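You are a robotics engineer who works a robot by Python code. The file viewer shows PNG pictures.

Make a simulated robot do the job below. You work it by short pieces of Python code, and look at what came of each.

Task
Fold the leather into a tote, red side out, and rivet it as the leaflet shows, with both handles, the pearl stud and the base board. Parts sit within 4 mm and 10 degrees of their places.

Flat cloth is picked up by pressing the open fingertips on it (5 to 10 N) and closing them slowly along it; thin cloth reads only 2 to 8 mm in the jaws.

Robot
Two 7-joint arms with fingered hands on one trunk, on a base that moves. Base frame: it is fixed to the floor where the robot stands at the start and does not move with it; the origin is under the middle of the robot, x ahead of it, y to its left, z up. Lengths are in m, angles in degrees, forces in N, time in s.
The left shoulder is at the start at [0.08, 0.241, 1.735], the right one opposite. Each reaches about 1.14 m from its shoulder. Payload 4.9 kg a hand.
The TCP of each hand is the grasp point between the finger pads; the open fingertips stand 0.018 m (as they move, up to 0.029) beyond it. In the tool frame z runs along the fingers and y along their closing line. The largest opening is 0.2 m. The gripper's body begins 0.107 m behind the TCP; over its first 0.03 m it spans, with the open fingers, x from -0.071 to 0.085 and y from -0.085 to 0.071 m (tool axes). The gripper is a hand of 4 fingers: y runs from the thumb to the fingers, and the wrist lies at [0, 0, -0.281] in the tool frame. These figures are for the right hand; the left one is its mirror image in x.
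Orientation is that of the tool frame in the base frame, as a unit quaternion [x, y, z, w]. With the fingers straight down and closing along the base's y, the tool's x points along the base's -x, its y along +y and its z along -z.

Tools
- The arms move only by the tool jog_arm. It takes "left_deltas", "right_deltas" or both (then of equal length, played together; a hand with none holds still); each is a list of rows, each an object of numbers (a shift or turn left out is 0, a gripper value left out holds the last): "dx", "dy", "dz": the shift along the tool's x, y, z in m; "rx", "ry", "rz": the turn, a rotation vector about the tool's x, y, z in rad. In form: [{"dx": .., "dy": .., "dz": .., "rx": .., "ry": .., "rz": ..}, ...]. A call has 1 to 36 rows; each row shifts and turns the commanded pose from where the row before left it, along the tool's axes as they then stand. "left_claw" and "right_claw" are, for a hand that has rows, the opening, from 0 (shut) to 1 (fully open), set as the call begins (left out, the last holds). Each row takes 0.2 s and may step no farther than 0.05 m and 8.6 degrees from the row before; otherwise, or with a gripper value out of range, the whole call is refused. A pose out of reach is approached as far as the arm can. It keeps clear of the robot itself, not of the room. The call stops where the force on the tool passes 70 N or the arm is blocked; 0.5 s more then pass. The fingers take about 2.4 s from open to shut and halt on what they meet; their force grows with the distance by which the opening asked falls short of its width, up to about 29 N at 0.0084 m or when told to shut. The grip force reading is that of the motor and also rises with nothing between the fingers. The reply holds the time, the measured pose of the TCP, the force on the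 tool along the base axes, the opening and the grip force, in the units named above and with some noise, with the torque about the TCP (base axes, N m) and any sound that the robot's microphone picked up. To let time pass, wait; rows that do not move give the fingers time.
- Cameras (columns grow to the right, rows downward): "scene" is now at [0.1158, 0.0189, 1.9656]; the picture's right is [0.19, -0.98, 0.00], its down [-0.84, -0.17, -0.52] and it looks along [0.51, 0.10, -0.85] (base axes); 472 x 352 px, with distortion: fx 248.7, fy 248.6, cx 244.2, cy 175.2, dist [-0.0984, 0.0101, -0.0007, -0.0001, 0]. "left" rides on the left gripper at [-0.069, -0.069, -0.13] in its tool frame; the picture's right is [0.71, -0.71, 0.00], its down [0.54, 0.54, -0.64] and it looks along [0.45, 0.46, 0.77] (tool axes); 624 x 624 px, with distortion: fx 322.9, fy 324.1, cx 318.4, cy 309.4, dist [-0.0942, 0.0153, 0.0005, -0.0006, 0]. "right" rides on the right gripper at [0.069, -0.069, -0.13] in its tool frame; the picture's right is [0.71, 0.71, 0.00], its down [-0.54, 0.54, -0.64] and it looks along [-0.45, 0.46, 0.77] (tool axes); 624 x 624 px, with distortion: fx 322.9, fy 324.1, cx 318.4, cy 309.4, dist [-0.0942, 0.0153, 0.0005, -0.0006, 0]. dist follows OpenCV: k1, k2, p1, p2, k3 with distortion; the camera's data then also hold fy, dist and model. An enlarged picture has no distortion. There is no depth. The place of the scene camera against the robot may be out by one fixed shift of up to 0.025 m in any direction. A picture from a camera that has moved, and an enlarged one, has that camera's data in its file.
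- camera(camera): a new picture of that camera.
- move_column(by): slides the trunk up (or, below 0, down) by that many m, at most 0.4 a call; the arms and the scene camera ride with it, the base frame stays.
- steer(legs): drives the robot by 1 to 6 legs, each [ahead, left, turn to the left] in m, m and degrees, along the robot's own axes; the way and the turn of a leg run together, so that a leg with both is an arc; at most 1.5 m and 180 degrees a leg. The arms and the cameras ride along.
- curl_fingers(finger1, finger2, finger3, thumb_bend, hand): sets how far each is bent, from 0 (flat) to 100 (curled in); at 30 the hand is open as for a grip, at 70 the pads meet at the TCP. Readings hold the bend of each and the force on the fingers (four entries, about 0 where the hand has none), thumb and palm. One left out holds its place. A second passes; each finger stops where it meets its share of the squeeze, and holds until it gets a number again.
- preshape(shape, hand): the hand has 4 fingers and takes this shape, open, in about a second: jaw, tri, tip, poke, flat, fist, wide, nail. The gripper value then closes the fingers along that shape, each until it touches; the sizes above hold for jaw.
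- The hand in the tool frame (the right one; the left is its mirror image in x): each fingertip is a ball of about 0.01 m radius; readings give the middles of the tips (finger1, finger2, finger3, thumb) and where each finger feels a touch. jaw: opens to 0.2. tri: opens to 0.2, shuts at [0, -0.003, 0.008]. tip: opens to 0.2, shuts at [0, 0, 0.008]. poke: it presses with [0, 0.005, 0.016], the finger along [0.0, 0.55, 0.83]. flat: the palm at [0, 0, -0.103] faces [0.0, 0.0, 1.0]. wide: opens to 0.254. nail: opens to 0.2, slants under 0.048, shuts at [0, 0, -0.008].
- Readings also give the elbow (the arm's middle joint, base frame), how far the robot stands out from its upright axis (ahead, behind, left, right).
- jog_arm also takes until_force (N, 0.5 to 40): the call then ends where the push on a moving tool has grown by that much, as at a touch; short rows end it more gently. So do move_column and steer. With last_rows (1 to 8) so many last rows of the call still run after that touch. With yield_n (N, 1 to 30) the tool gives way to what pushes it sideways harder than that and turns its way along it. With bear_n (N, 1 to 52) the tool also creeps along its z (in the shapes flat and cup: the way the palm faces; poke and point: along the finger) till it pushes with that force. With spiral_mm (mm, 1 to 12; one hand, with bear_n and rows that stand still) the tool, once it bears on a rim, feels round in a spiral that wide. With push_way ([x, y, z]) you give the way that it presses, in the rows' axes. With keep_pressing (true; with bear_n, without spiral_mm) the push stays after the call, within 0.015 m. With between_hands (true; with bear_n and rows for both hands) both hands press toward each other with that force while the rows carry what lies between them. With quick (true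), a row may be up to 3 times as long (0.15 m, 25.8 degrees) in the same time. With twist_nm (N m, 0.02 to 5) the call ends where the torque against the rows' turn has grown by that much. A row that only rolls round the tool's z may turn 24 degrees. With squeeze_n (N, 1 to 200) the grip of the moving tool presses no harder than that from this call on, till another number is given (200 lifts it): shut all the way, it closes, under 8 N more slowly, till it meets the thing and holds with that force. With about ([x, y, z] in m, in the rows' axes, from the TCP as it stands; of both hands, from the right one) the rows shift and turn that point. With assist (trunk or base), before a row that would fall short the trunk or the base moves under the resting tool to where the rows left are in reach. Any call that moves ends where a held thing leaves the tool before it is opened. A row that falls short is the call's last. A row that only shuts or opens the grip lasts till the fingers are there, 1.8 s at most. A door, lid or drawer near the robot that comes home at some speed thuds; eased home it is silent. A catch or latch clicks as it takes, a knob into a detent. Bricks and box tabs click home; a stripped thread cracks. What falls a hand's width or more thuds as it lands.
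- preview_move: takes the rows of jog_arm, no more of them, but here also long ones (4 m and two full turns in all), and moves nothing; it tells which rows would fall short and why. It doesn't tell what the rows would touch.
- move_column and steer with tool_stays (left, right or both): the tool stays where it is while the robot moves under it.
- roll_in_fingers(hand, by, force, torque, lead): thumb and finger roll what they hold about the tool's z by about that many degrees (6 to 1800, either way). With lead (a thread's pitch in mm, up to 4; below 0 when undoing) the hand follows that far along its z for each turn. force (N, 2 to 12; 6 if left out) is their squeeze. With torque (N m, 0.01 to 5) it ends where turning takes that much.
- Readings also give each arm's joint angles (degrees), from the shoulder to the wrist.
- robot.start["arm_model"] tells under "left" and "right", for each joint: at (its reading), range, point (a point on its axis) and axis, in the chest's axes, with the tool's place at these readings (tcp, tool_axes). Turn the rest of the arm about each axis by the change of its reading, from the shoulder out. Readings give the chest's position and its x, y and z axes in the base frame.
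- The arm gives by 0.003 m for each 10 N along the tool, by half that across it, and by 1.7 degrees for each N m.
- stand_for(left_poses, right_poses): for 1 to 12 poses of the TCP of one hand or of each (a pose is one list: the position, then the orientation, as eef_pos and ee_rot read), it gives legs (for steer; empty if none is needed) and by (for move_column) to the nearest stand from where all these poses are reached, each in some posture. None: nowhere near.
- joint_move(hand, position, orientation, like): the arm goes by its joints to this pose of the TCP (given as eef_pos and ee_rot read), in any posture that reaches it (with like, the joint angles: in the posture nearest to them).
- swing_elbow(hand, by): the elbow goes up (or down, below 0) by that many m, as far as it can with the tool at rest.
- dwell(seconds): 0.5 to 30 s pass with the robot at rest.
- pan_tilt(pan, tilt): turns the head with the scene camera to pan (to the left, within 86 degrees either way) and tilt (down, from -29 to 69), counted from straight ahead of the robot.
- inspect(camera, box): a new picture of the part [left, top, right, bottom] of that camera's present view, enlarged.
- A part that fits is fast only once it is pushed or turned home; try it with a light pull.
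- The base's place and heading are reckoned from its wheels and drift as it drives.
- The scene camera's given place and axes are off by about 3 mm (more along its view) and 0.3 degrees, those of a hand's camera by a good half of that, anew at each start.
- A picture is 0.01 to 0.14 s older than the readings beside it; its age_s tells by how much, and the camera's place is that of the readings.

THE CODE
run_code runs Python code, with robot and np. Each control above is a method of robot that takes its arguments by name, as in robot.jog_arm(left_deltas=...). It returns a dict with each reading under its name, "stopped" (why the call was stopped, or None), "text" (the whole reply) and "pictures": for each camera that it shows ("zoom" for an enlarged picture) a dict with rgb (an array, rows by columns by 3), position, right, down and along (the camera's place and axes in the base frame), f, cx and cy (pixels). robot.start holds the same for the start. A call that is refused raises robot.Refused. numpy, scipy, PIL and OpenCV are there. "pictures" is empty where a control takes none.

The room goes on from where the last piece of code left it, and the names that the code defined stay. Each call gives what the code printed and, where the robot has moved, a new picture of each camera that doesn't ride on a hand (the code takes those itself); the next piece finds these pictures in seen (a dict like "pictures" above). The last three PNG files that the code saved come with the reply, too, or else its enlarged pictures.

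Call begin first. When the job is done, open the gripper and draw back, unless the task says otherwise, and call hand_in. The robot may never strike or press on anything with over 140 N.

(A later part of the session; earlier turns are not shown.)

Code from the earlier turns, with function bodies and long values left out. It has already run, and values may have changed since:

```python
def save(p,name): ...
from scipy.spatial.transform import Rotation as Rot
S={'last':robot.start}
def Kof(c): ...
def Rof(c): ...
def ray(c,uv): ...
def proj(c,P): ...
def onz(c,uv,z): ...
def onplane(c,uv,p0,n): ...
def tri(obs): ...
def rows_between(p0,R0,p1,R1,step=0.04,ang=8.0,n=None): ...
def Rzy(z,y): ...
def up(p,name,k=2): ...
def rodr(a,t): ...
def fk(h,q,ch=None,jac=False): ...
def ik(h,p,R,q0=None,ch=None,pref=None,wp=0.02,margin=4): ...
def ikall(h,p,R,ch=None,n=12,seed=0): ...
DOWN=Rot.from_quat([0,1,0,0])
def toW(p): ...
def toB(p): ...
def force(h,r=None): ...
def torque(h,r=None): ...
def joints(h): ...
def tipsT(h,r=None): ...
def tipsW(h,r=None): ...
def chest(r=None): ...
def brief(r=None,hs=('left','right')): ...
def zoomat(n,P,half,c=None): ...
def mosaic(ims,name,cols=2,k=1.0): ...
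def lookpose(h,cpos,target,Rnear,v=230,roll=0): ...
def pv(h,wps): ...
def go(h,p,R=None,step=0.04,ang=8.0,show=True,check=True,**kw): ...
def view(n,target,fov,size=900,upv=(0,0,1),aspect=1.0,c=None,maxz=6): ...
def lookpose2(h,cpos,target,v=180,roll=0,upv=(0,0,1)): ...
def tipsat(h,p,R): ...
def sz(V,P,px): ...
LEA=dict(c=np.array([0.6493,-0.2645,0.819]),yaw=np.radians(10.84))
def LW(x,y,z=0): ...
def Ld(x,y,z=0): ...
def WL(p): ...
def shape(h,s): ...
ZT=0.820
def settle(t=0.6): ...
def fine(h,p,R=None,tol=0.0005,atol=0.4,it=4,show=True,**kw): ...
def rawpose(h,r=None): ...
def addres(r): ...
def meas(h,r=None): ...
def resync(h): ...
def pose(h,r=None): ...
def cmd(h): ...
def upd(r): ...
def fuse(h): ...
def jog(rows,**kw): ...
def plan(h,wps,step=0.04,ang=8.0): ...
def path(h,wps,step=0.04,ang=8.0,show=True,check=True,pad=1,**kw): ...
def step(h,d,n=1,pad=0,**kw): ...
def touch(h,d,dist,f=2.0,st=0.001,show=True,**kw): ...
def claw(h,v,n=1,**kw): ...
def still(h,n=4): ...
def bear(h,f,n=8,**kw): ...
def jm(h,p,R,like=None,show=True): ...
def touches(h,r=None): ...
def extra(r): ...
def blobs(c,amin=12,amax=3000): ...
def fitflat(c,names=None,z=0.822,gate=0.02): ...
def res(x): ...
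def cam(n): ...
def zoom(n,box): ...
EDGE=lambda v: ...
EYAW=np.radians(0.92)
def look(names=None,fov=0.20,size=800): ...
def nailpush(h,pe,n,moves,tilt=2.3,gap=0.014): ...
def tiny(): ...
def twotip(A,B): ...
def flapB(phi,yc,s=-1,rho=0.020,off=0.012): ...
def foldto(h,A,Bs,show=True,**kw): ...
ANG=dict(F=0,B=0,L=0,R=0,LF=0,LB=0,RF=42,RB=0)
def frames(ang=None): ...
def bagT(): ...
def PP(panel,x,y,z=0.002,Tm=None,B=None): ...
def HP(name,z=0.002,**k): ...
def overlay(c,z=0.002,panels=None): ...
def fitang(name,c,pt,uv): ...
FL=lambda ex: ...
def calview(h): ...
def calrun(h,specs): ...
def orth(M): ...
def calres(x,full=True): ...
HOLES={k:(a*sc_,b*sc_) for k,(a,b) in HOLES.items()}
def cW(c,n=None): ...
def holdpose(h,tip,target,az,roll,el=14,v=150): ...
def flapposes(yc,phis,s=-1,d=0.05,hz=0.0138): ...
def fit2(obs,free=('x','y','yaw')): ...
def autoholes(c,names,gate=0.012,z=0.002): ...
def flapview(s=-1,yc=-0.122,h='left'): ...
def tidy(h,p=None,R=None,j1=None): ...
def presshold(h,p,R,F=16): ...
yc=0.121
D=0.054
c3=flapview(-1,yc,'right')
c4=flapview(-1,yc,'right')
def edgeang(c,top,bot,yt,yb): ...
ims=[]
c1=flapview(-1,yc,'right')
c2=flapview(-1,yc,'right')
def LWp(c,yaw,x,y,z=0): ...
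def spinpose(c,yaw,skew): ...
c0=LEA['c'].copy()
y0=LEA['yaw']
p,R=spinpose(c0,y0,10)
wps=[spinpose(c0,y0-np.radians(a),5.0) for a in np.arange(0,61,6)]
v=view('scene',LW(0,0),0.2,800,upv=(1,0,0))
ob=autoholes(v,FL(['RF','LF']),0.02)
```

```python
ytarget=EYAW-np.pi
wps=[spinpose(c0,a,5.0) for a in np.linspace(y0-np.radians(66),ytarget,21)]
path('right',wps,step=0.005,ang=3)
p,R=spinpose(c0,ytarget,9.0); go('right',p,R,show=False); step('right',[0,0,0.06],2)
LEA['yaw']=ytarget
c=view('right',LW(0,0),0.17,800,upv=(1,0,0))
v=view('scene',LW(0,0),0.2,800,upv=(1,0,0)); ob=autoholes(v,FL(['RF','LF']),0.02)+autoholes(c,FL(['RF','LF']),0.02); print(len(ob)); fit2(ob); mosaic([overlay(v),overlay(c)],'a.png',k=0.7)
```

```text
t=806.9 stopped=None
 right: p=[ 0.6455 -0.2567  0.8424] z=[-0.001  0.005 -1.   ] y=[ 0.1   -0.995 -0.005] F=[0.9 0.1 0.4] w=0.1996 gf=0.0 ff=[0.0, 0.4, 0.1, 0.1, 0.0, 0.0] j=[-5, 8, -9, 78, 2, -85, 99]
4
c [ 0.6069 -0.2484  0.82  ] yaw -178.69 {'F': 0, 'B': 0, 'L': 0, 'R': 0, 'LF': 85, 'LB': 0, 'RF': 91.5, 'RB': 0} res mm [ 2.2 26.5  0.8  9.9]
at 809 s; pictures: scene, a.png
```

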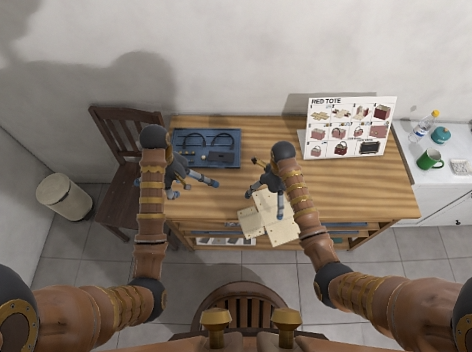

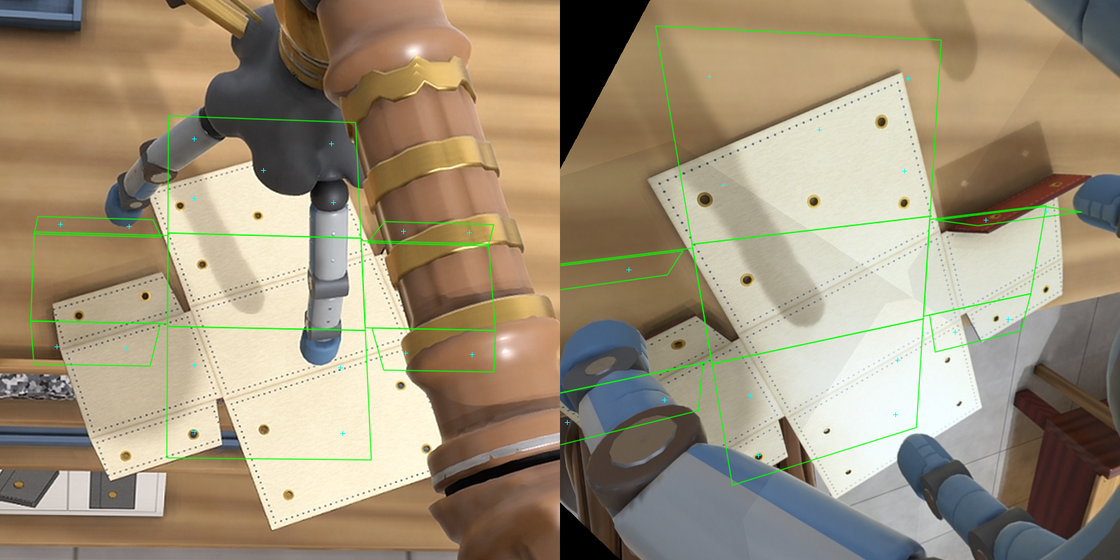

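```python
def hob(c,d,k=1.0,off=(0,0),z=0.002): return [(c,(n.split('_')[0],*HOLES[n],z),(np.array(uv,float)-off)/k) for n,uv in d.items()]
ob=hob(v,{'F_topR':(180,205),'F_mid':(258,215),'F_lowR':(202,264),'RF_top':(79,315),'RF_low':(145,296),'RB_top':(125,456),'RB_low':(193,433),'B_lowR':(264,429),'B_topR':(288,495),'B_lowL':(400,385),'B_topL':(427,448)},0.7)
ob+=hob(c,{'F_topR':(705,199),'F_mid':(813,201),'F_topL':(881,121),'F_lowL':(904,202),'F_lowR':(747,279),'RF_low':(677,344),'B_lowR':(826,431),'B_topR':(848,472),'B_lowL':(947,360),'B_topL':(959,404),'LB_low':(996,318),'LB_top':(1046,289)},0.7,(560,0))
LEA['c']=np.array([0.56,-0.25,0.82]); LEA['R']=Rot.from_euler('z',-160,degrees=True); ANG['RF']=30
fit2(ob,('x','y','z','yaw','roll','pitch','RF','R','B','F')); print(LEA['R'].as_euler('ZYX',degrees=True), EDGE(LEA['c'][1]))
print(PP('F',-.13,.07),PP('F',-.13,-.07),PP('B',.13,0))
mosaic([overlay(v),overlay(c)],'a.png',k=0.7)
```

```text
c [ 0.576  -0.2731  0.8202] yaw -178.69 {'F': np.float64(-0.9), 'B': np.float64(0.0), 'L': 0, 'R': np.float64(-1.0), 'LF': 85, 'LB': 0, 'RF': np.float64(19.4), 'RB': 0} res mm [0.5 0.2 0.3 0.8 0.5 1.2 0.6 0.8 1.6 1.  1.4 0.5 0.2 0.3 0.6 0.5 0.1 0.2 0.4 0.1 0.2 0.5 0.7]
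[-159.5671    0.4125    0.2086] 0.5543638570651251
[ 0.7222 -0.2933  0.822 ] [ 0.6733 -0.1621  0.8215] [ 0.4541 -0.3184  0.8214]
at 809 s; pictures: a.png
```

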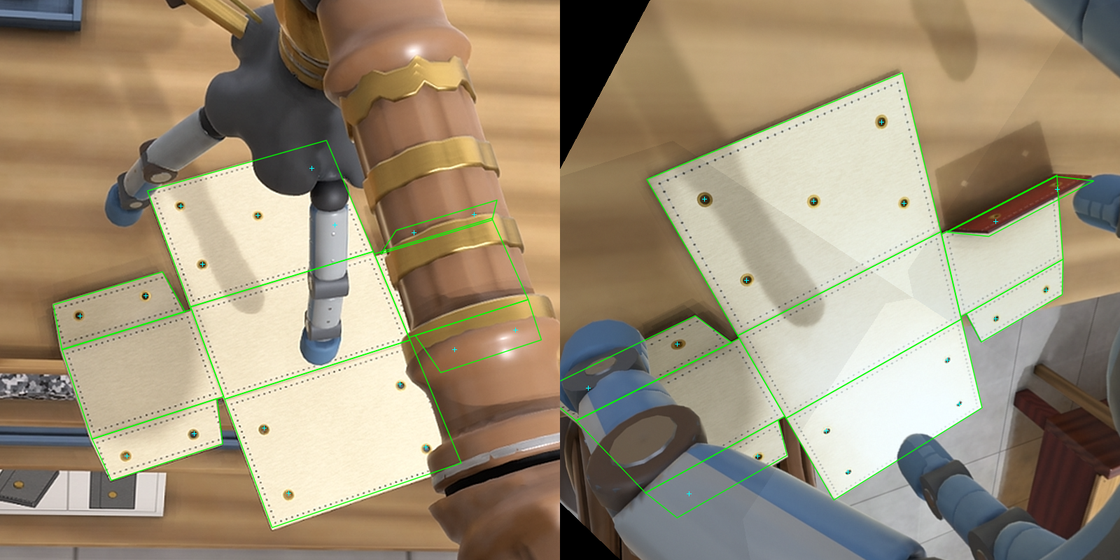

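```python
LEA['yaw']=LEA['R'].as_euler('ZYX')[0]; LEA['R']=None; LEA['c'][2]=ZT; ANG.update(F=0,B=0,R=0)
go('right',[0.64,-0.55,1.02],Rzy([0,0,-1],[1,0,0]),show=False)
shape('left','jaw')
R=Rzy([0.25,0,-1],Ld(-1,0)); tipoff=R.apply([0,0.11,0.008])
def tp(P): return np.array(P)-tipoff
st=LW(0.0652+0.018,-0.145,0.001); print(st,tipsat('left',tp(st),R))
tidy('left',tp(st)+[-0.01,0,0.10],R)
go('left',tp(st),R,step=0.02)
d=Ld(-1,0); d=Rot.from_euler('z',-5,degrees=True).apply(d)
go('left',tp(st+d*0.040),R,step=0.004)
v=view('scene',LW(0,0),0.2,800,upv=(1,0,0)); fitflat(v,FL(['RF','LF'])); print(LEA['c'][0]-EDGE(LEA['c'][1])); save({'rgb':overlay(v)},'a.png')
```

```text
[ 0.4474 -0.1662  0.821 ] [[ 0.386  -0.3092  0.806 ]
 [ 0.4465 -0.1665  0.8195]
 [ 0.3096 -0.1029  0.7866]
 [ 0.2495 -0.2442  0.7707]]
t=815.6 stopped=None
 left: p=[ 0.3362 -0.2059  0.9051] z=[ 0.239  0.004 -0.971] y=[0.906 0.358 0.225] F=[-0.9  0.9 -1.2] w=0.1994 gf=0.0 ff=[0.0, 0.0, 0.0, 0.0, 0.0, 0.0] j=[-10, -23, -40, 109, -25, -81, 68]
t=818.0 stopped=None
 left: p=[ 0.3457 -0.2055  0.8031] z=[ 0.244 -0.002 -0.97 ] y=[0.905 0.36  0.227] F=[ 0.9 -0.3 -0.1] w=0.1994 gf=0.1 ff=[0.0, 0.0, 0.1, 0.0, 0.1, 0.1] j=[-9, -20, -38, 93, -24, -68, 72]
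t=820.5 stopped=None
 left: p=[ 0.3841 -0.1952  0.8038] z=[ 0.244 -0.001 -0.97 ] y=[0.905 0.36  0.227] F=[-0.3 -0.4 -0.1] w=0.1994 gf=0.0 ff=[0.0, 0.2, 0.0, 0.1, 0.0, 0.0] j=[-8, -18, -37, 93, -21, -68, 68]
fit [ 0.5869 -0.2759] -167.91285141490098 n 17 err mm [0.7 0.6 0.4 0.6 0.4 0.5 0.9 0.1 0.5 0.5 0.1 0.9 0.6]
0.03252442665546529
at 821 s; pictures: scene, a.png
```

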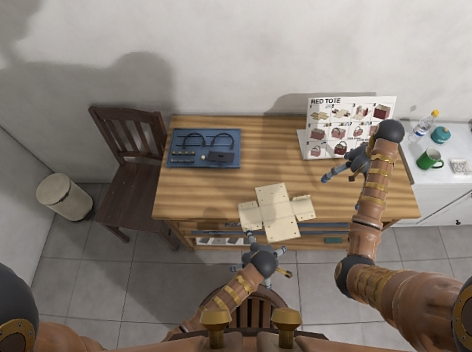

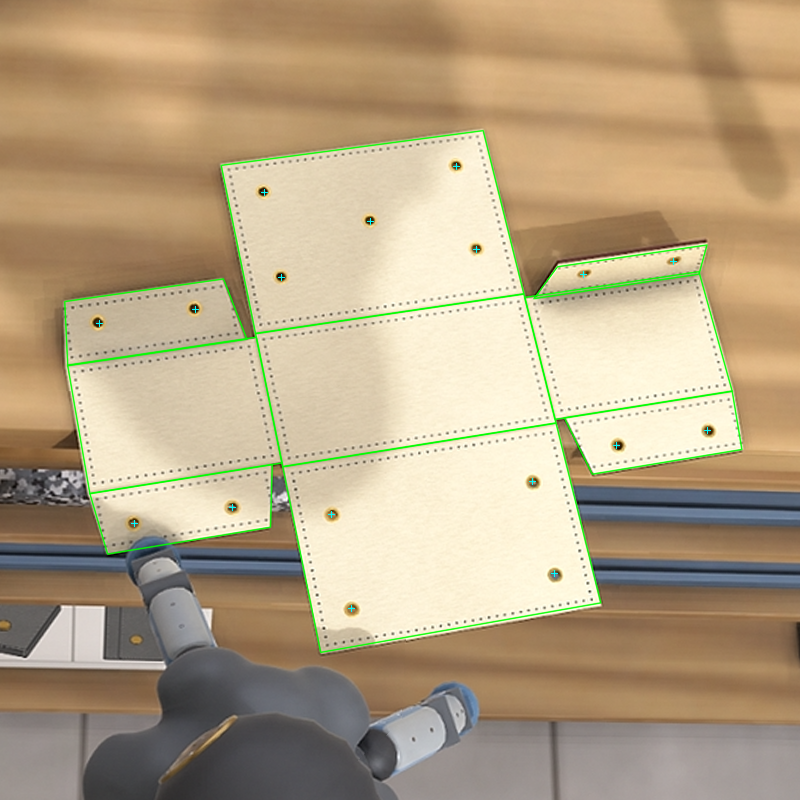

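```python
step('left',[0.025,0.002,0],7,1)
v=view('scene',LW(0,0),0.2,800,upv=(1,0,0)); fitflat(v,FL(['RF','LF'])); print(LEA['c'][0]-EDGE(LEA['c'][1]))
need=(LEA['yaw']-(EYAW-np.pi))*0.27; print('need',need)
shape('right','tip'); claw('right',0.0,3); claw('right',0.06/0.2,3)
R=Rzy([0,0,-1],Ld(-1,0)); off=R.apply([0,0.04,0.008])
P=LW(-0.0337-0.020,0.125,0.0145)
path('right',[(P-off+[0,0,0.08],R),(P-off,R)],step=0.02)
print([WL(t) for t in tipsW('right')])
step('right',Ld(0.008+need,0),8,1); step('right',Ld(-0.008,0),2); step('right',[0,0,0.08],2)
go('right',[0.66,-0.56,1.0],show=False)
step('left',[-0.03,0,0],2); step('left',[0,0,0.12],3)
go('left',[0.50,0.05,1.0],Rzy([0.2,0,-1],[1,0,0]),show=False)
v=view('scene',LW(0,0),0.2,800,upv=(1,0,0)); fitflat(v,FL(['RF','LF'])); print(LEA['c'][0]-EDGE(LEA['c'][1])); save({'rgb':overlay(v)},'a.png')
```

```text
fit [ 0.5965 -0.2798] -174.82856537761973 n 17 err mm [ 0.5  0.6  0.4  0.4  0.5  0.8 47.6  0.2  0.5  0.6  0.3  1.   0.8]
0.042038468078226976
need 0.020034413665330823
t=834.3 stopped=None
 right: p=[ 0.622  -0.4035  0.841 ] z=[-0.005 -0.004 -1.   ] y=[ 0.996  0.087 -0.006] F=[-0.5  0.2  1.2] w=0.0608 gf=0.0 ff=[0.1, 0.0, 0.1, 0.0, 0.4, 0.1] j=[10, 3, -6, 83, 0, -87, -7]
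 left_touch: [-, [-0.0061, 0.1178, 0.011], -, -] | right_touch: [-, -, -, [0.0059, -0.0417, 0.0193]]
[array([-0.0152, -0.0196,  0.0317]), array([-0.0542,  0.1251,  0.0131]), array([-0.0141,  0.2714,  0.0358]), array([0.0258, 0.1255, 0.0132])]
fit [ 0.5894 -0.2795] -178.96998190304194 n 18 err mm [0.7 0.6 0.5 0.5 0.3 1.  0.9 0.4 0.5 0.6 0.2 0.9 0.7]
0.03491037536813413
at 844 s; pictures: scene, a.png
```

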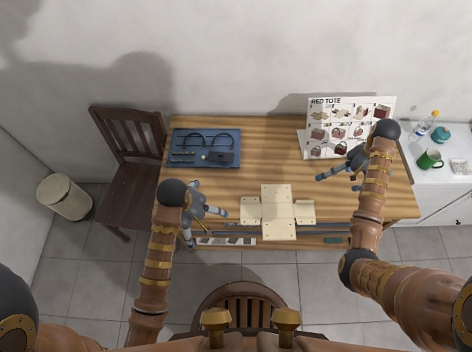

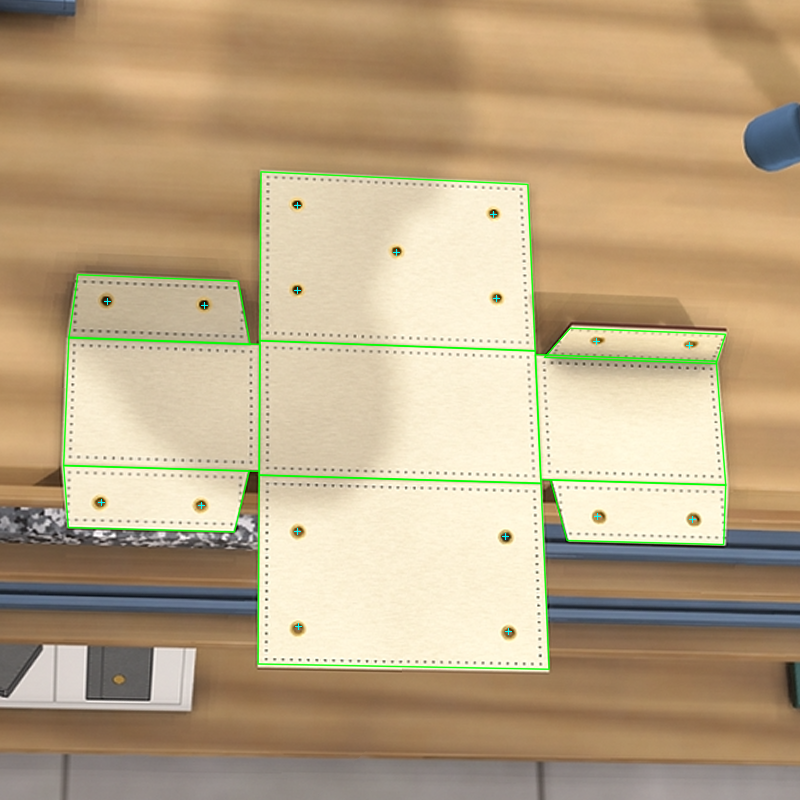

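```python
def WW(du,dv,z=0): return LEA['c']+Rot.from_euler('z',LEA['yaw']+np.pi).apply([du,dv,z])
shape('right','jaw'); shape('left','tip')
pr,Rr,i=holdpose('right',WW(0.004,-0.135,0.012),None,75+np.degrees(LEA['yaw']+np.pi),18)
tidy('right',pr+[0,0,0.07],Rr)
presshold('right',pr,Rr)
def flapposes(yc,phis,s=-1,d=0.046,thumbout=True,zmin=-1):
    out=[]
    for f in phis:
        B=flapB(f,yc,s); B[2]=max(B[2],ZT+zmin); hz=np.interp(f,[85,112],[0.015,0.028]); dz=ZT+hz-B[2]; A=B+Ld(-s*np.sqrt(d*d-dz*dz),0,dz)
        out.append(twotip(A,B)[:2] if thumbout else twotip(B,A)[:2])
    return out
yc=-0.121; D=0.046
claw('left',(D-0.02)/0.2,3)
B=LW(-0.081,yc,0.0125); A=B+Ld(D,0,0.004); p,R,w=twotip(B,A)
# inner tip would stand on the raised flap, so come in tilted
A=B+Ld(D*np.cos(0.3),0,D*np.sin(0.3)); p,R,w=twotip(B,A)
tidy('left',p+[0,0,0.10],R); go('left',p+[0,0,0.003],R,step=0.02,show=False)
touch('left',[0,0,-1],0.008,1.5); print([WL(t) for t in tipsW('left')[[1,3]]])
c1=view('right',LW(-0.05,yc,0.015),0.06,800,aspect=1.6); save({'rgb':overlay(c1)},'a.png')
```

```text
t=849.0 stopped=None
 right: p=[ 0.5553 -0.3697  0.9949] z=[ 0.139  0.879 -0.456] y=[-0.353  0.475  0.806] F=[ 0.2 -0.1 -0.5] w=0.1997 gf=0.1 ff=[0.1, 0.0, 0.0, 0.0, 0.0, 0.0] j=[26, -2, 7, 89, 60, -109, -129]
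t=856.2 stopped=None
 right: p=[ 0.5551 -0.3672  0.9233] z=[ 0.147  0.873 -0.465] y=[-0.366  0.485  0.795] F=[-3.1  0.9 14.7] w=0.1998 gf=0.1 ff=[0.1, 0.0, 0.0, 0.1, 14.4, 0.0] j=[26, 0, 8, 77, 57, -103, -139]
 left_mean force: [0.06, -0.14, 0.46] | right_mean force: [-2.68, -0.64, 13.68] | right_touch: [-, -, -, [0.0058, -0.1156, 0.0168]]
t=864.6 stopped=None
 left: p=[ 0.6485 -0.1568  0.9465] z=[-0.297 -0.004 -0.955] y=[ 0.955  0.016 -0.297] F=[-0.2  0.4 -0.2] w=0.0254 gf=0.0 ff=[0.0, 0.0, 0.0, 0.0, 0.1, 0.0] j=[-13, 27, -19, 65, 17, -106, 32]
 right_touch: [-, -, -, [0.0064, -0.1174, 0.0159]]
t=869.1 stopped=stopped in row 8 (left hand): the force on the tool changed by as much as was asked; the commanded pose now lies on the row's line, as far along as the tool got
 left: p=[ 0.649  -0.158   0.8433] z=[-0.297 -0.005 -0.955] y=[ 0.955  0.016 -0.297] F=[-1.   0.1  0.5] w=0.0247 gf=0.0 ff=[0.1, 0.9, 0.0, 0.1, 0.0, 0.1] j=[-16, 31, -19, 44, 18, -88, 28]
 left_touch: [-, [-0.0021, 0.0204, 0.0195], -, -] | right_touch: [-, -, -, [0.006, -0.1233, 0.0146]] | stopped in row 8 (left hand): the force on the tool changed by as much as was asked; the commanded pose now lies on the row's line, as far along as the tool got
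[array([-0.0802, -0.1202,  0.0093]), array([-0.0367, -0.1206,  0.0216])]
at 869 s; pictures: scene, a.png
```

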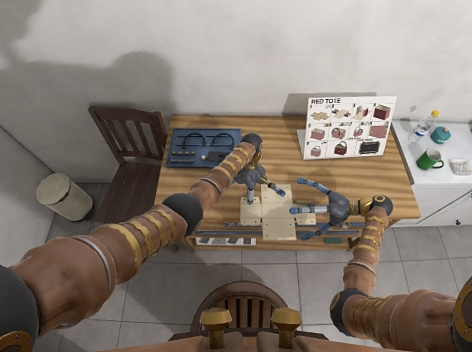

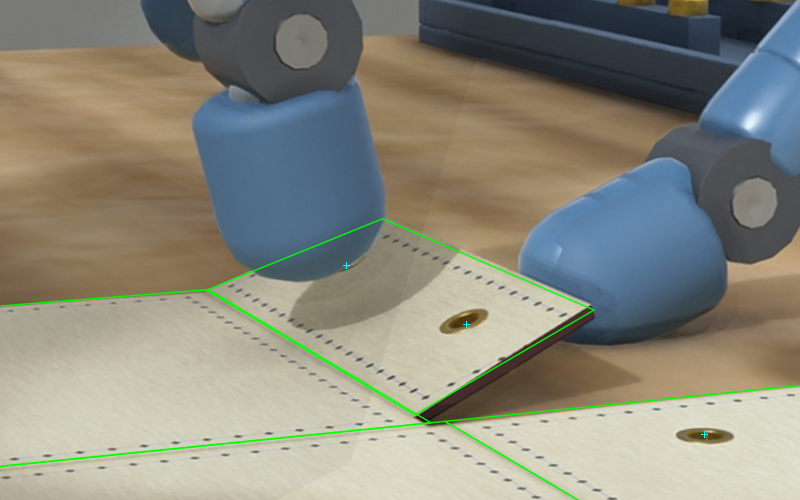

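```python
def repress(h,F=15):
    for i in range(7):
        if force(h)[2]>F-2.5: break
        step(h,[0,0,-0.002],1,3)
    print('hold',np.round(force(h),1))
repress('right')
def edgepose(f,gap,dz=-0.001):
    B=LW(-0.0337-0.0315*np.cos(np.radians(f))-gap,yc,0.001+0.0315*np.sin(np.radians(f))+dz); A=B+Ld(D*np.cos(0.15),0,D*np.sin(0.15)); return twotip(B,A)[:2]
path('left',[edgepose(19,0.013,0),edgepose(19,0.0095,0)],step=0.002,ang=3,pad=2)
path('left',[edgepose(f,0.0095,0.0005) for f in (25,32,40,48,56)],step=0.002,ang=3,pad=3); settle(4)
c1=view('right',LW(-0.05,yc,0.015),0.06,800,aspect=1.6)
path('left',[edgepose(56,0.026,0),edgepose(19,0.016,0.001)],step=0.004,ang=3,pad=2)
c2=view('right',LW(-0.05,yc,0.015),0.06,800,aspect=1.6)
mosaic([overlay(c1),overlay(c2)],'a.png',k=0.8)
```

```text
hold [-1.3 -0.8 15.2]
t=874.6 stopped=None
 left: p=[ 0.6387 -0.1573  0.8431] z=[-0.148 -0.002 -0.989] y=[ 0.989  0.019 -0.148] F=[0.7 0.2 0. ] w=0.0244 gf=0.2 ff=[0.0, 0.2, 0.1, 0.0, 0.1, 0.1] j=[-14, 22, -21, 60, 12, -87, 32]
 left_mean force: [0.19, 0.23, 0.29] | right_mean force: [-2.08, -1.67, 16.76] | right_touch: [-, -, -, [0.0066, -0.1172, 0.0173]]
t=878.3 stopped=None
 left: p=[ 0.6263 -0.1577  0.8588] z=[-0.148 -0.003 -0.989] y=[ 0.989  0.019 -0.148] F=[0.6 0.1 0.2] w=0.0257 gf=0.1 ff=[0.1, 0.4, 0.1, 0.0, 0.1, 0.0] j=[-13, 19, -21, 65, 11, -90, 32]
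 left_mean force: [0.58, 0.14, 0.36] | right_mean force: [-2.6, -1.29, 17.71] | right_touch: [-, -, -, [0.0054, -0.1168, 0.016]]
t=884.5 stopped=None
 left: p=[ 0.6451 -0.1573  0.8436] z=[-0.149 -0.003 -0.989] y=[ 0.989  0.019 -0.149] F=[0.  0.1 0.8] w=0.025 gf=0.1 ff=[0.0, 0.1, 0.0, 0.0, 0.0, 0.0] j=[-14, 23, -20, 58, 12, -87, 31]
 left_mean force: [0.22, 0.62, -0.93] | right_mean force: [-2.76, -0.8, 17.63] | right_touch: [-, -, -, [0.0068, -0.1169, 0.0164]]
at 885 s; pictures: scene, a.png
```

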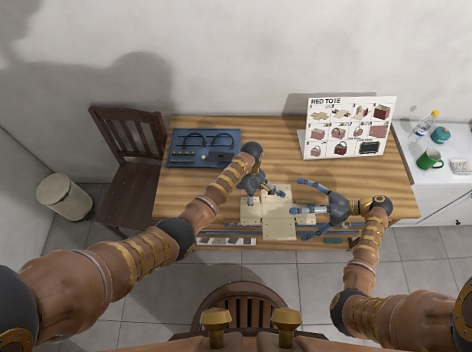

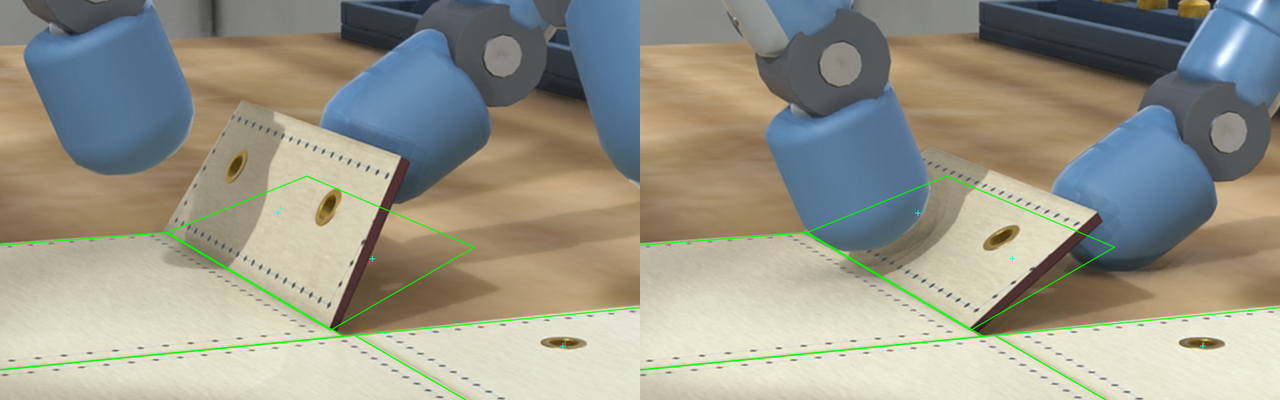

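```python
B=LW(-0.064,yc,0.0112); A=B+Ld(D*np.cos(0.1),0,D*np.sin(0.1))
path('left',[twotip(B,A)[:2]]+flapposes(yc,[55,65,80,95,105,115,121],thumbout=False,zmin=0.0112),step=0.004,ang=3,pad=2)
settle(25); ANG['RF']=110; c1=view('right',LW(-0.035,yc,0.015),0.06,800,aspect=1.6); ims=[overlay(c1)]
path('left',flapposes(yc,[105,90,72],thumbout=False,zmin=0.0112),step=0.004,ang=3,pad=2)
ANG['RF']=86; c2=view('right',LW(-0.035,yc,0.015),0.06,800,aspect=1.6); ims.append(overlay(c2))
mosaic(ims,'a.png')
```

```text
t=889.0 stopped=None
 left: p=[ 0.599  -0.1578  0.854 ] z=[-0.081 -0.002 -0.997] y=[ 0.997  0.019 -0.081] F=[ 0.9  0.5 -0.4] w=0.0248 gf=0.1 ff=[0.0, 1.0, 0.0, 0.0, 0.0, 0.0] j=[-13, 13, -21, 73, 8, -89, 33]
 left_mean force: [1.1, 0.41, -0.41] | left_touch: [-, [-0.0002, 0.0152, 0.0118], -, -] | right_mean force: [-2.11, -0.87, 17.19] | right_touch: [-, -, -, [0.0061, -0.1176, 0.0157]]
t=915.9 stopped=None
 left: p=[ 0.6154 -0.1578  0.8438] z=[ 0.031  0.002 -1.   ] y=[0.999 0.019 0.031] F=[-0.8 -0.3 -0.7] w=0.0256 gf=0.0 ff=[0.1, 0.0, 0.0, 0.0, 0.1, 0.0] j=[-13, 12, -22, 74, 3, -83, 34]
 left_mean force: [-0.01, -0.19, -0.44] | right_mean force: [-1.81, -1.27, 17.82] | right_touch: [-, -, -, [0.0056, -0.1176, 0.0173]]
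at 916 s; pictures: scene, a.png
```

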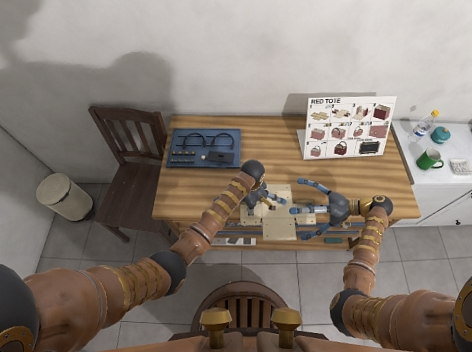

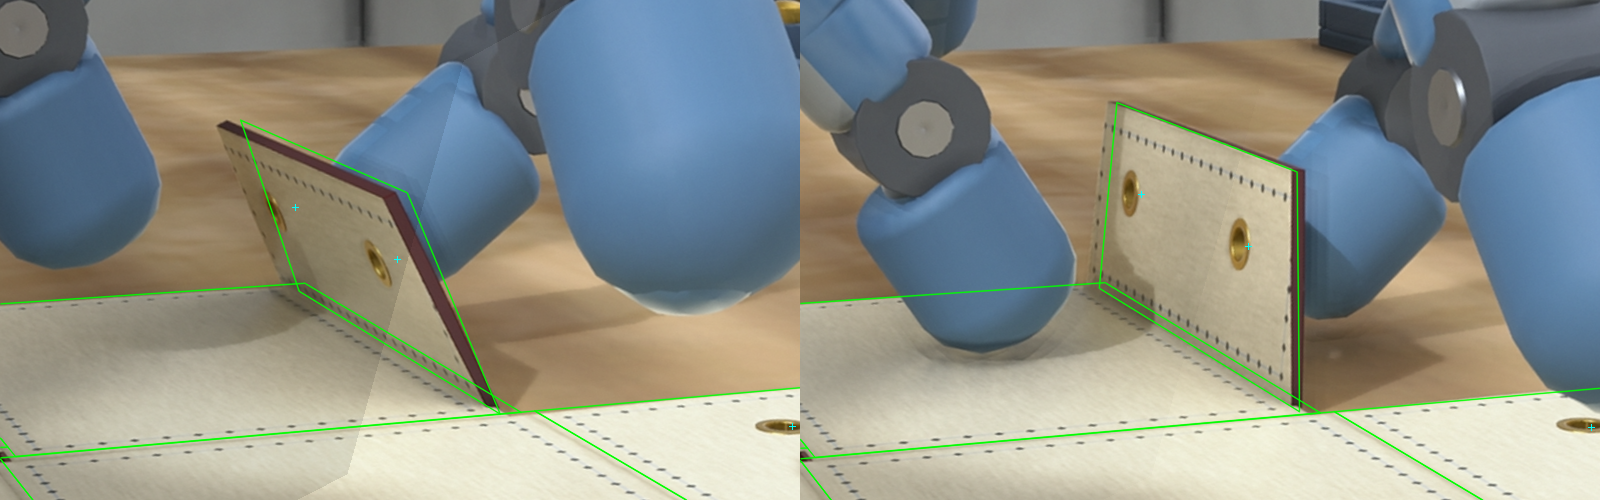

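```python
step('left',[0.002,0,0.002]); step('left',[0,0,0.07],2)
def refit(ex,hs=(),gate=0.008):
    v=view('scene',LW(0,0),0.2,800,upv=(1,0,0)); ob=autoholes(v,FL(ex),gate)
    for h in hs: ob+=autoholes(view(h,LW(0,0),0.14,800),FL(ex),gate)
    print(len(ob)); fit2(ob); return v
v=refit(['RF','LF'])
def edgeflap(h,ho,yc,s,name):
    B=LW(s*0.054,yc,-0.0145); A=B+Ld(-s*np.sqrt(D*D-0.03**2),0,0.030); p,R,w=twotip(A,B); p1=p+Ld(s*0.035,0,0.003)
    path(h,[(p1+[0,0,0.09],R),(p1,R)],show=False); repress(ho)
    go(h,p,R,step=0.01)
    path(h,flapposes(yc,[-8,5,20,35,50,65,80,95,105,115,122],s=s),step=0.004,ang=3,pad=2)
    settle(25); ANG[name]=110; c1=view(ho,LW(s*0.035,yc,0.015),0.06,800,aspect=1.6); ims=[overlay(c1)]
    path(h,flapposes(yc,[105,90,72],s=s),step=0.004,ang=3,pad=2)
    ANG[name]=86; c2=view(ho,LW(s*0.035,yc,0.015),0.06,800,aspect=1.6); ims.append(overlay(c2)); mosaic(ims,'a.png')
    return c1,c2
c1,c2=edgeflap('left','right',-0.121,1,'RB')
```

```text
11
c [ 0.5888 -0.2796  0.82  ] yaw -178.44 {'F': 0, 'B': 0, 'L': 0, 'R': 0, 'LF': 85, 'LB': 0, 'RF': 86, 'RB': 0} res mm [0.8 0.6 0.6 0.9 1.  0.4 0.4 0.8 0.4 1.  0.8]
hold [-1.6  0.  18.5]
t=921.1 stopped=None
 left: p=[ 0.5439 -0.1599  0.8261] z=[ 0.652  0.016 -0.758] y=[0.758 0.022 0.652] F=[-0.3  0.5  0.9] w=0.0256 gf=0.1 ff=[0.0, 0.1, 0.1, 0.1, 0.1, 0.0] j=[-15, -12, -27, 85, -42, -48, 62]
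 right_touch: [-, -, -, [0.0057, -0.1169, 0.016]]
t=926.6 stopped=None
 left: p=[ 0.5734 -0.1587  0.8536] z=[ 0.078 -0.002 -0.997] y=[0.997 0.026 0.077] F=[-1.5 -0.7 -0.5] w=0.0268 gf=0.0 ff=[0.1, 0.0, 0.0, 0.0, 1.4, 0.0] j=[-12, 5, -23, 83, 0, -84, 36]
 left_mean force: [-1.08, -1.72, -0.45] | left_touch: [-, -, -, [-0.0003, -0.0146, 0.0122]] | right_mean force: [-1.33, -1.18, 17.29] | right_touch: [-, -, -, [0.0063, -0.1169, 0.0158]]
t=953.3 stopped=None
 left: p=[ 0.5574 -0.1596  0.8438] z=[-0.031 -0.    -1.   ] y=[ 0.999  0.027 -0.031] F=[ 0.3 -0.  -0.8] w=0.0264 gf=0.0 ff=[0.1, 0.1, 0.0, 0.0, 0.1, 0.1] j=[-12, 7, -23, 80, 4, -88, 35]
 left_mean force: [0.28, 0.05, -0.17] | right_mean force: [-0.46, -0.85, 17.66] | right_touch: [-, -, -, [0.0063, -0.117, 0.0156]]
at 953 s; pictures: scene, a.png
```

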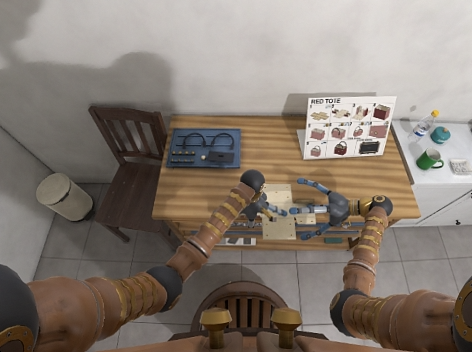

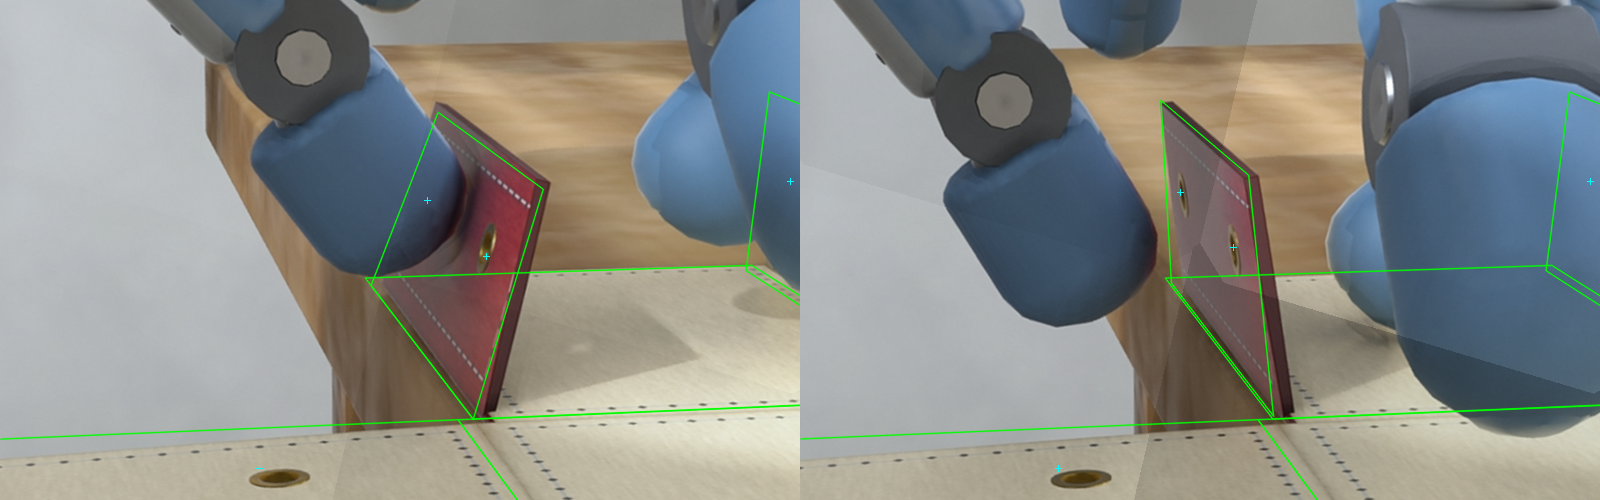

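```python
ANG['RB']=83
step('left',[-0.003,0,0.002]); step('left',[0,0,0.09],3); go('left',cmd('left')[0]+[0,0.12,0.06],show=False)
step('right',[0,0,0.07],3); resync('right'); go('right',cmd('right')[0]+[0,-0.10,0.06],show=False)
shape('left','jaw'); shape('right','tip'); claw('right',(D-0.02)/0.2,3)
v=refit(['RF','LF','RB'])
tidy('right',WW(-0.06,-0.17,0.16),Rzy([0.3,0,-1],[1,0,0]))
pl,Rl,i=holdpose('left',WW(0.002,0.135,0.012),None,-75+np.degrees(LEA['yaw']+np.pi),-18)
tidy('left',pl+[0,0,0.08],Rl)
presshold('left',pl,Rl)
c1,c2=edgeflap('right','left',0.121,1,'LB')
```

```text
[resync right [-2.9  1.9  4.9] ]
11
c [ 0.5903 -0.2796  0.82  ] yaw -178.85 {'F': 0, 'B': 0, 'L': 0, 'R': 0, 'LF': 85, 'LB': 0, 'RF': 86, 'RB': 83} res mm [0.6 0.7 0.5 0.5 0.7 1.1 1.1 0.4 0.5 1.  0.7]
t=973.7 stopped=None
 right: p=[ 0.5336 -0.4517  0.9802] z=[ 0.284  0.001 -0.959] y=[0.959 0.003 0.284] F=[ 0.6  0.3 -0.7] w=0.0256 gf=0.0 ff=[0.0, 0.0, 0.0, 0.0, 0.0, 0.1] j=[-3, -19, 12, 121, 6, -86, -7]
t=978.3 stopped=None
 left: p=[ 0.5519 -0.1898  1.0038] z=[ 0.172 -0.874 -0.455] y=[-0.333 -0.487  0.808] F=[-0.3  0.  -0.3] w=0.1997 gf=0.0 ff=[0.0, 0.1, 0.0, 0.0, 0.1, 0.0] j=[0, -11, -6, 99, 61, -74, -109]
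t=986.3 stopped=None
 left: p=[ 0.5507 -0.1925  0.9236] z=[ 0.182 -0.865 -0.467] y=[-0.346 -0.501  0.794] F=[-4.4 -1.6 18.7] w=0.2 gf=0.0 ff=[0.0, 0.1, 0.0, 0.1, 18.7, 0.0] j=[-1, -9, -7, 86, 64, -68, -119]
 left_mean force: [-2.5, -2.18, 16.43] | left_touch: [-, -, -, [-0.0062, -0.1151, 0.0167]] | right_mean force: [-0.05, -0.1, 0.42]
hold [-3.6 -3.  19.4]
t=990.3 stopped=None
 right: p=[ 0.5514 -0.402   0.8262] z=[ 0.652  0.012 -0.758] y=[0.758 0.014 0.652] F=[ 0.2  0.1 -0.2] w=0.0256 gf=0.1 ff=[0.1, 0.0, 0.1, 0.1, 0.0, 0.0] j=[-3, -25, 5, 96, 6, -30, -5]
 left_touch: [-, -, -, [-0.0057, -0.1172, 0.0153]]
t=996.0 stopped=None
 right: p=[ 0.582  -0.402   0.8533] z=[ 0.082  0.004 -0.997] y=[0.996 0.021 0.082] F=[-2.5 -0.   0.4] w=0.0263 gf=0.1 ff=[0.1, 0.0, 0.0, 0.0, 1.4, 0.1] j=[-2, -5, 6, 94, 1, -84, -4]
 left_mean force: [-2.81, -3.87, 19.06] | left_touch: [-, -, -, [-0.0064, -0.1171, 0.0163]] | right_mean force: [-2.05, -0.87, -0.38] | right_touch: [-, -, -, [0.0002, -0.0155, 0.0116]]
t=1023.6 stopped=None
 right: p=[ 0.5644 -0.4017  0.843 ] z=[-0.028  0.002 -1.   ] y=[ 0.999  0.022 -0.028] F=[-0.5  0.2 -0.1] w=0.0258 gf=0.0 ff=[0.0, 0.0, 0.0, 0.1, 0.1, 0.0] j=[-2, -3, 6, 90, 0, -89, -4]
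 left_mean force: [-2.21, -3.28, 18.9] | left_touch: [-, -, -, [-0.0061, -0.1172, 0.016]] | right_mean force: [-0.05, 0.28, 0.09]
at 1024 s; pictures: scene, a.png
```

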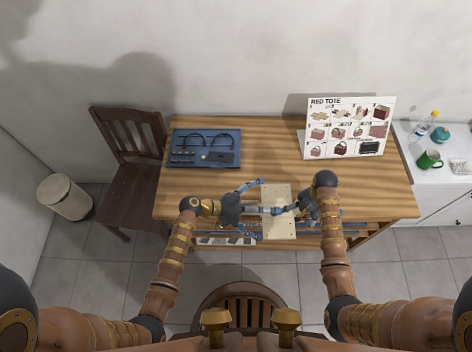

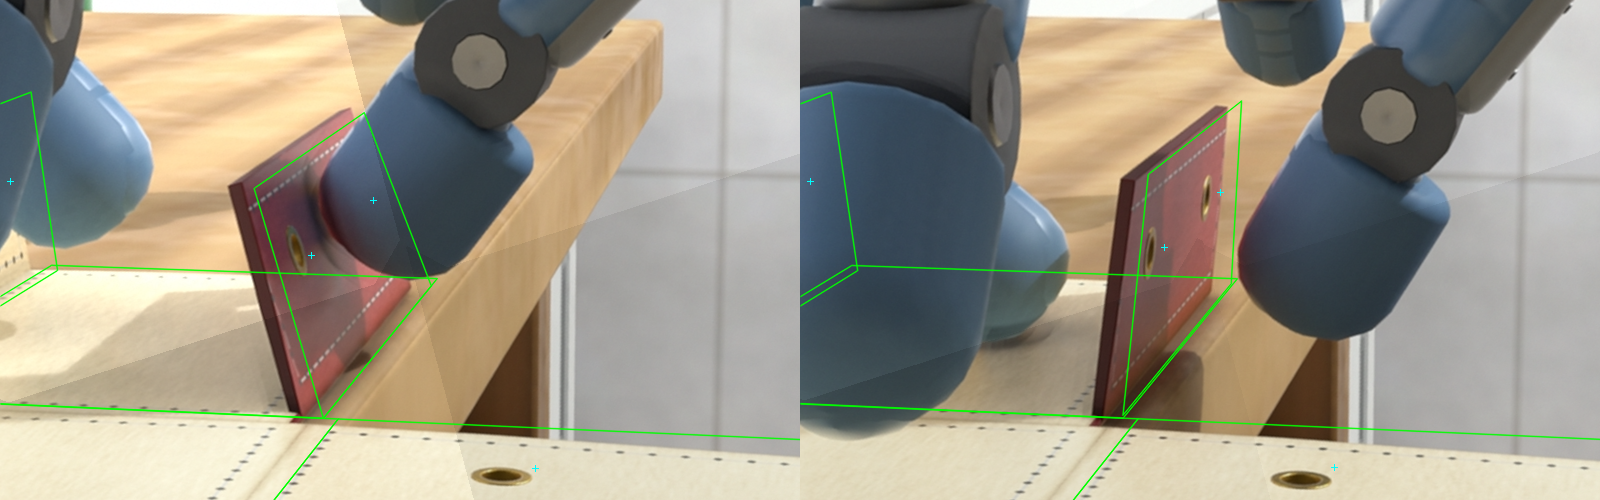

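```python
ANG['LB']=85
step('right',[-0.003,0,0.002]); step('right',[0,0,0.12],3)
step('left',[0,0,0.08],3); resync('left'); go('left',cmd('left')[0]+[0.04,0.17,-0.01],show=False)
go('right',[0.58,-0.42,1.0],Rzy([0,0,-1],[1,0.6,0]),show=False)
v=refit(['RF','LF','RB','LB'])
def curl(h,f1=None,f2=None,f3=None,th=None,wait=0.8):
    kw={k:float(x) for k,x in (('finger1',f1),('finger2',f2),('finger3',f3),('thumb_bend',th)) if x is not None}
    r=upd(robot.curl_fingers(hand=h,**kw))
    if wait: settle(wait)
    return r
def pt(h): print(S['last'][h+'_shape'],S['last'][h+'_bend'],np.round(tipsT(h)*1000,1).tolist(),S['last'][h+'_finger forces'],S['last'][h+'_gripper_width'])
ims=[]
def hv(): ims.append(view('left',pose('right')[0]+[0,0,0.05],0.12,500))
shape('right','nail'); claw('right',0.012/0.2,4); pt('right')
curl('right',f1=100,wait=2); pt('right'); hv()
curl('right',f3=100,wait=2); pt('right'); hv()
curl('right',f2=65,th=65); pt('right'); hv()
curl('right',f2=71,th=71); pt('right')
curl('right',f2=40,th=40); pt('right'); hv()
shape('right','poke'); settle(2); pt('right'); hv()
shape('right','tri'); claw('right',0.15,6); pt('right'); hv()
mosaic(ims,'a.png',cols=3)
```

```text
8
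c [ 0.5925 -0.2788  0.82  ] yaw -178.55 {'F': 0, 'B': 0, 'L': 0, 'R': 0, 'LF': 85, 'LB': 85, 'RF': 86, 'RB': 83} res mm [0.4 0.5 0.3 0.3 0.5 1.  0.8 0.3]
nail [0.0, 73.0, 0.0, 62.0] [[142.4, 0.3, -10.1], [-0.7, 14.5, -8.0], [-142.7, -0.3, -10.0], [0.2, -16.1, -7.7]] [0.0, 0.1, 0.0, 0.0, 0.0, 0.0] 0.013
fingers [76.0, 73.0, 0.0, 61.0] [[-3.2, -0.4, -0.9], [-0.1, 15.9, -7.4], [-142.7, -0.3, -10.0], [0.2, -16.1, -7.7]] [0.0, 0.1, 0.1, 0.1, 0.0, 0.0] 0.0026
fingers [100.0, 72.0, 77.0, 64.0] [[-26.1, 0.6, -58.2], [-0.1, 16.9, -8.5], [2.4, -0.9, -6.3], [0.2, -16.1, -7.7]] [0.0, 0.0, 0.0, 0.0, 0.0, 0.1] 0.043
fingers [100.0, 65.0, 87.0, 71.0] [[-24.7, -0.1, -58.8], [-0.1, 21.9, 8.3], [16.9, 0.3, -27.5], [0.4, -14.6, 0.2]] [0.1, 0.1, 0.0, 0.1, 0.0, 0.0] 0.0511
fingers [100.0, 68.0, 87.0, 73.0] [[-24.7, -0.1, -58.8], [0.2, 12.8, 9.3], [16.9, 0.3, -27.5], [0.4, -1.9, 2.3]] [0.0, 0.0, 0.0, 0.1, 0.0, 0.0] 0.0509
fingers [100.0, 49.0, 87.0, 41.0] [[-24.7, -0.1, -58.8], [-0.1, 62.3, 10.6], [16.9, 0.3, -27.5], [0.0, -84.1, 7.7]] [0.0, 0.0, 0.1, 0.0, 0.0, 0.0] 0.0959
poke [75.0, 75.0, 75.0, 83.0] [[33.9, -0.8, -37.5], [-0.4, 35.7, -38.6], [-34.5, 0.4, -38.5], [0.9, -0.4, 8.4]] [0.0, 0.0, 0.1, 0.1, 0.0, 0.0] 0.0001
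tri [64.0, 64.0, 64.0, 64.0] [[24.0, -0.1, 8.0], [0.2, 24.1, 8.1], [-23.9, -0.5, 7.9], [0.3, -24.9, 8.3]] [0.1, 0.0, 0.0, 0.0, 0.0, 0.0] 0.0309
at 1056 s; pictures: scene, a.png
```

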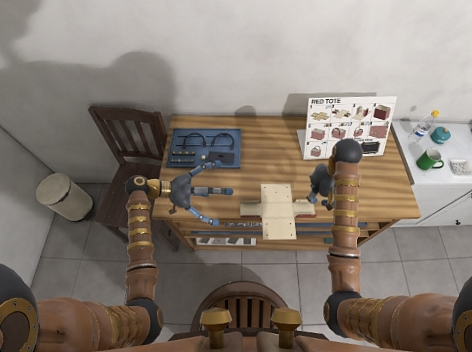

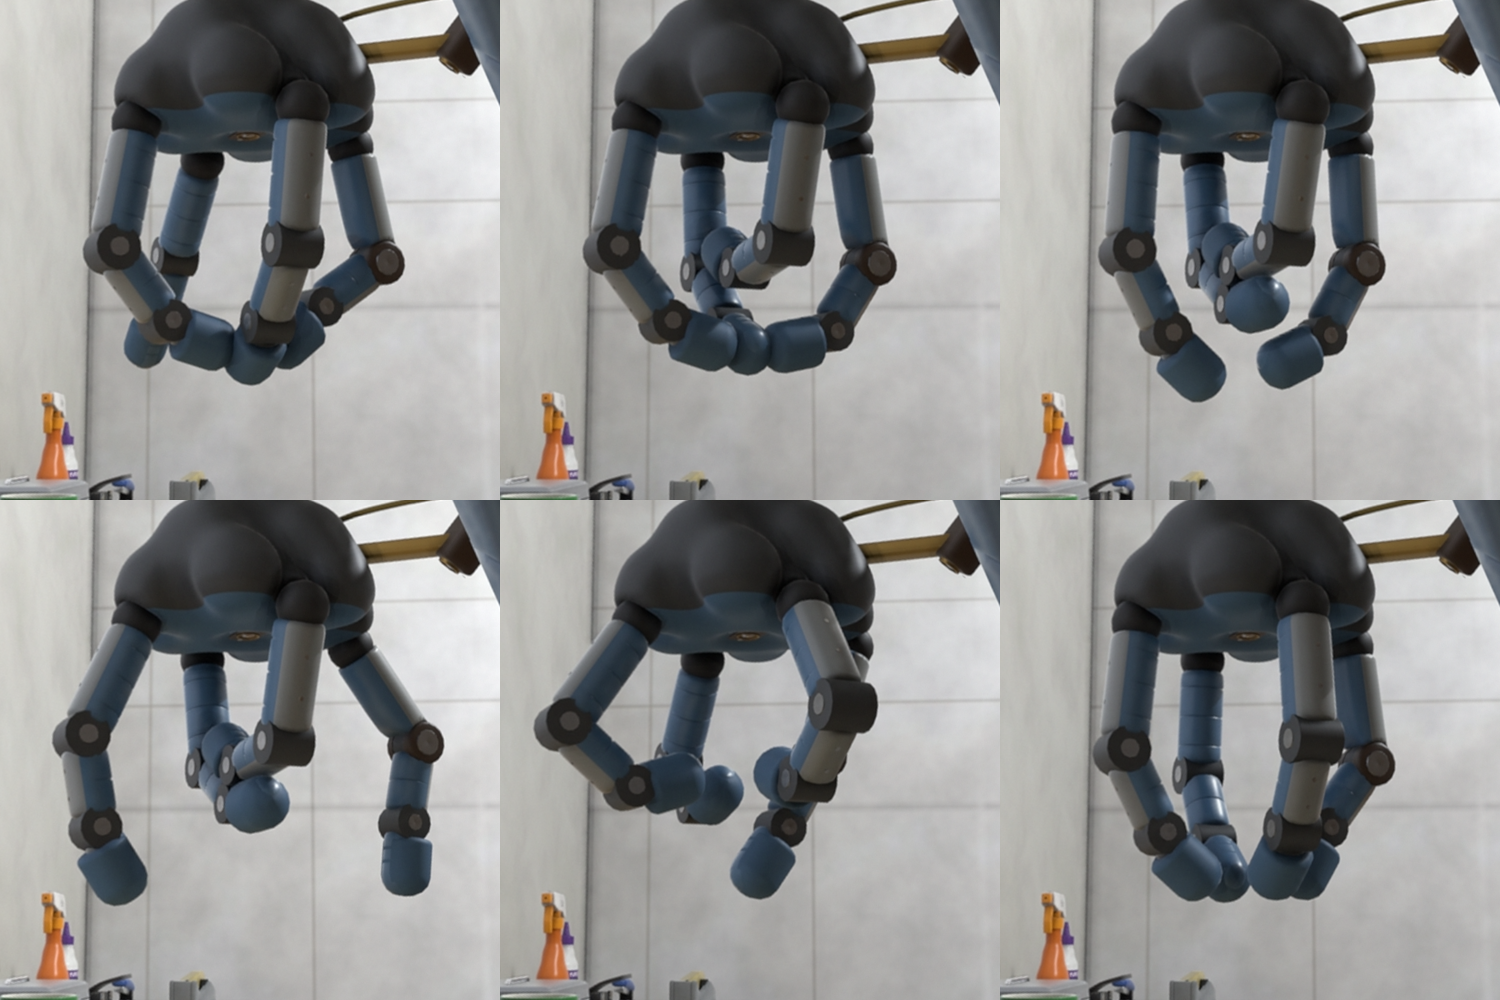

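```python
shape('right','tip'); claw('right',0.022/0.2,4)
def wingpose(sy,sx,alpha,beta,r=0.076,rho=0.018):
    a=np.radians(alpha); P=LW(sx*0.0345,sy*(0.07+r*np.cos(a)-rho*np.sin(a)),0.001+r*np.sin(a)+rho*np.cos(a))
    b=np.radians(beta); R=Rzy(Ld(0,sy*np.sin(b),-np.cos(b)),Ld(-1,0))
    return P-R.apply([0,0,0.008]),R
p,R=wingpose(1,-1,0,3)
path('right',[(p+[0,0,0.08],R),(p,R)],step=0.02)
r=claw('right',0.0,6,squeeze_n=4); brief(hs=('right',)); pt('right'); print([WL(t) for t in tipsW('right')])
c=view('left',LW(0,0.09,0.03),0.10,800,aspect=1.4); save(c,'a.png')
```

```text
t=1063.7 stopped=None
 right: p=[ 0.6309 -0.4234  0.847 ] z=[-0.001 -0.057 -0.998] y=[ 1.     0.024 -0.003] F=[ 0.1 -0.1 -0.5] w=0.0215 gf=0.1 ff=[0.0, 0.0, 0.1, 0.1, 0.0, 0.0] j=[-2, 4, 7, 83, -4, -87, -5]
t=1065.7 stopped=None
 right: p=[ 0.6309 -0.4234  0.847 ] z=[-0.001 -0.057 -0.998] y=[ 1.     0.024 -0.003] F=[-0.3 -0.1 -0.1] w=0.0 gf=3.8 ff=[0.1, 4.1, 0.0, 0.0, 4.2, 0.0] j=[-2, 4, 7, 83, -4, -87, -5]
 left_mean force: [-0.06, 0.09, 0.16] | right_mean force: [0.12, -0.06, 0.28] | right_touch: [-, [0.0016, 0.0024, 0.0078], -, [-0.0002, 0.001, 0.0096]]
tip [18.0, 70.0, 18.0, 70.0] [[127.6, 1.0, 0.2], [0.2, 10.5, 9.4], [-128.0, 0.2, 0.6], [-0.2, -7.8, 8.3]] [0.1, 4.1, 0.0, 0.0, 4.2, 0.0] 0.0
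[array([-0.0358,  0.0182,  0.0196]), array([-0.0451,  0.1459,  0.0176]), array([-0.0347,  0.2734,  0.0336]), array([-0.0268,  0.1462,  0.0187])]
at 1066 s; pictures: scene, a.png
```

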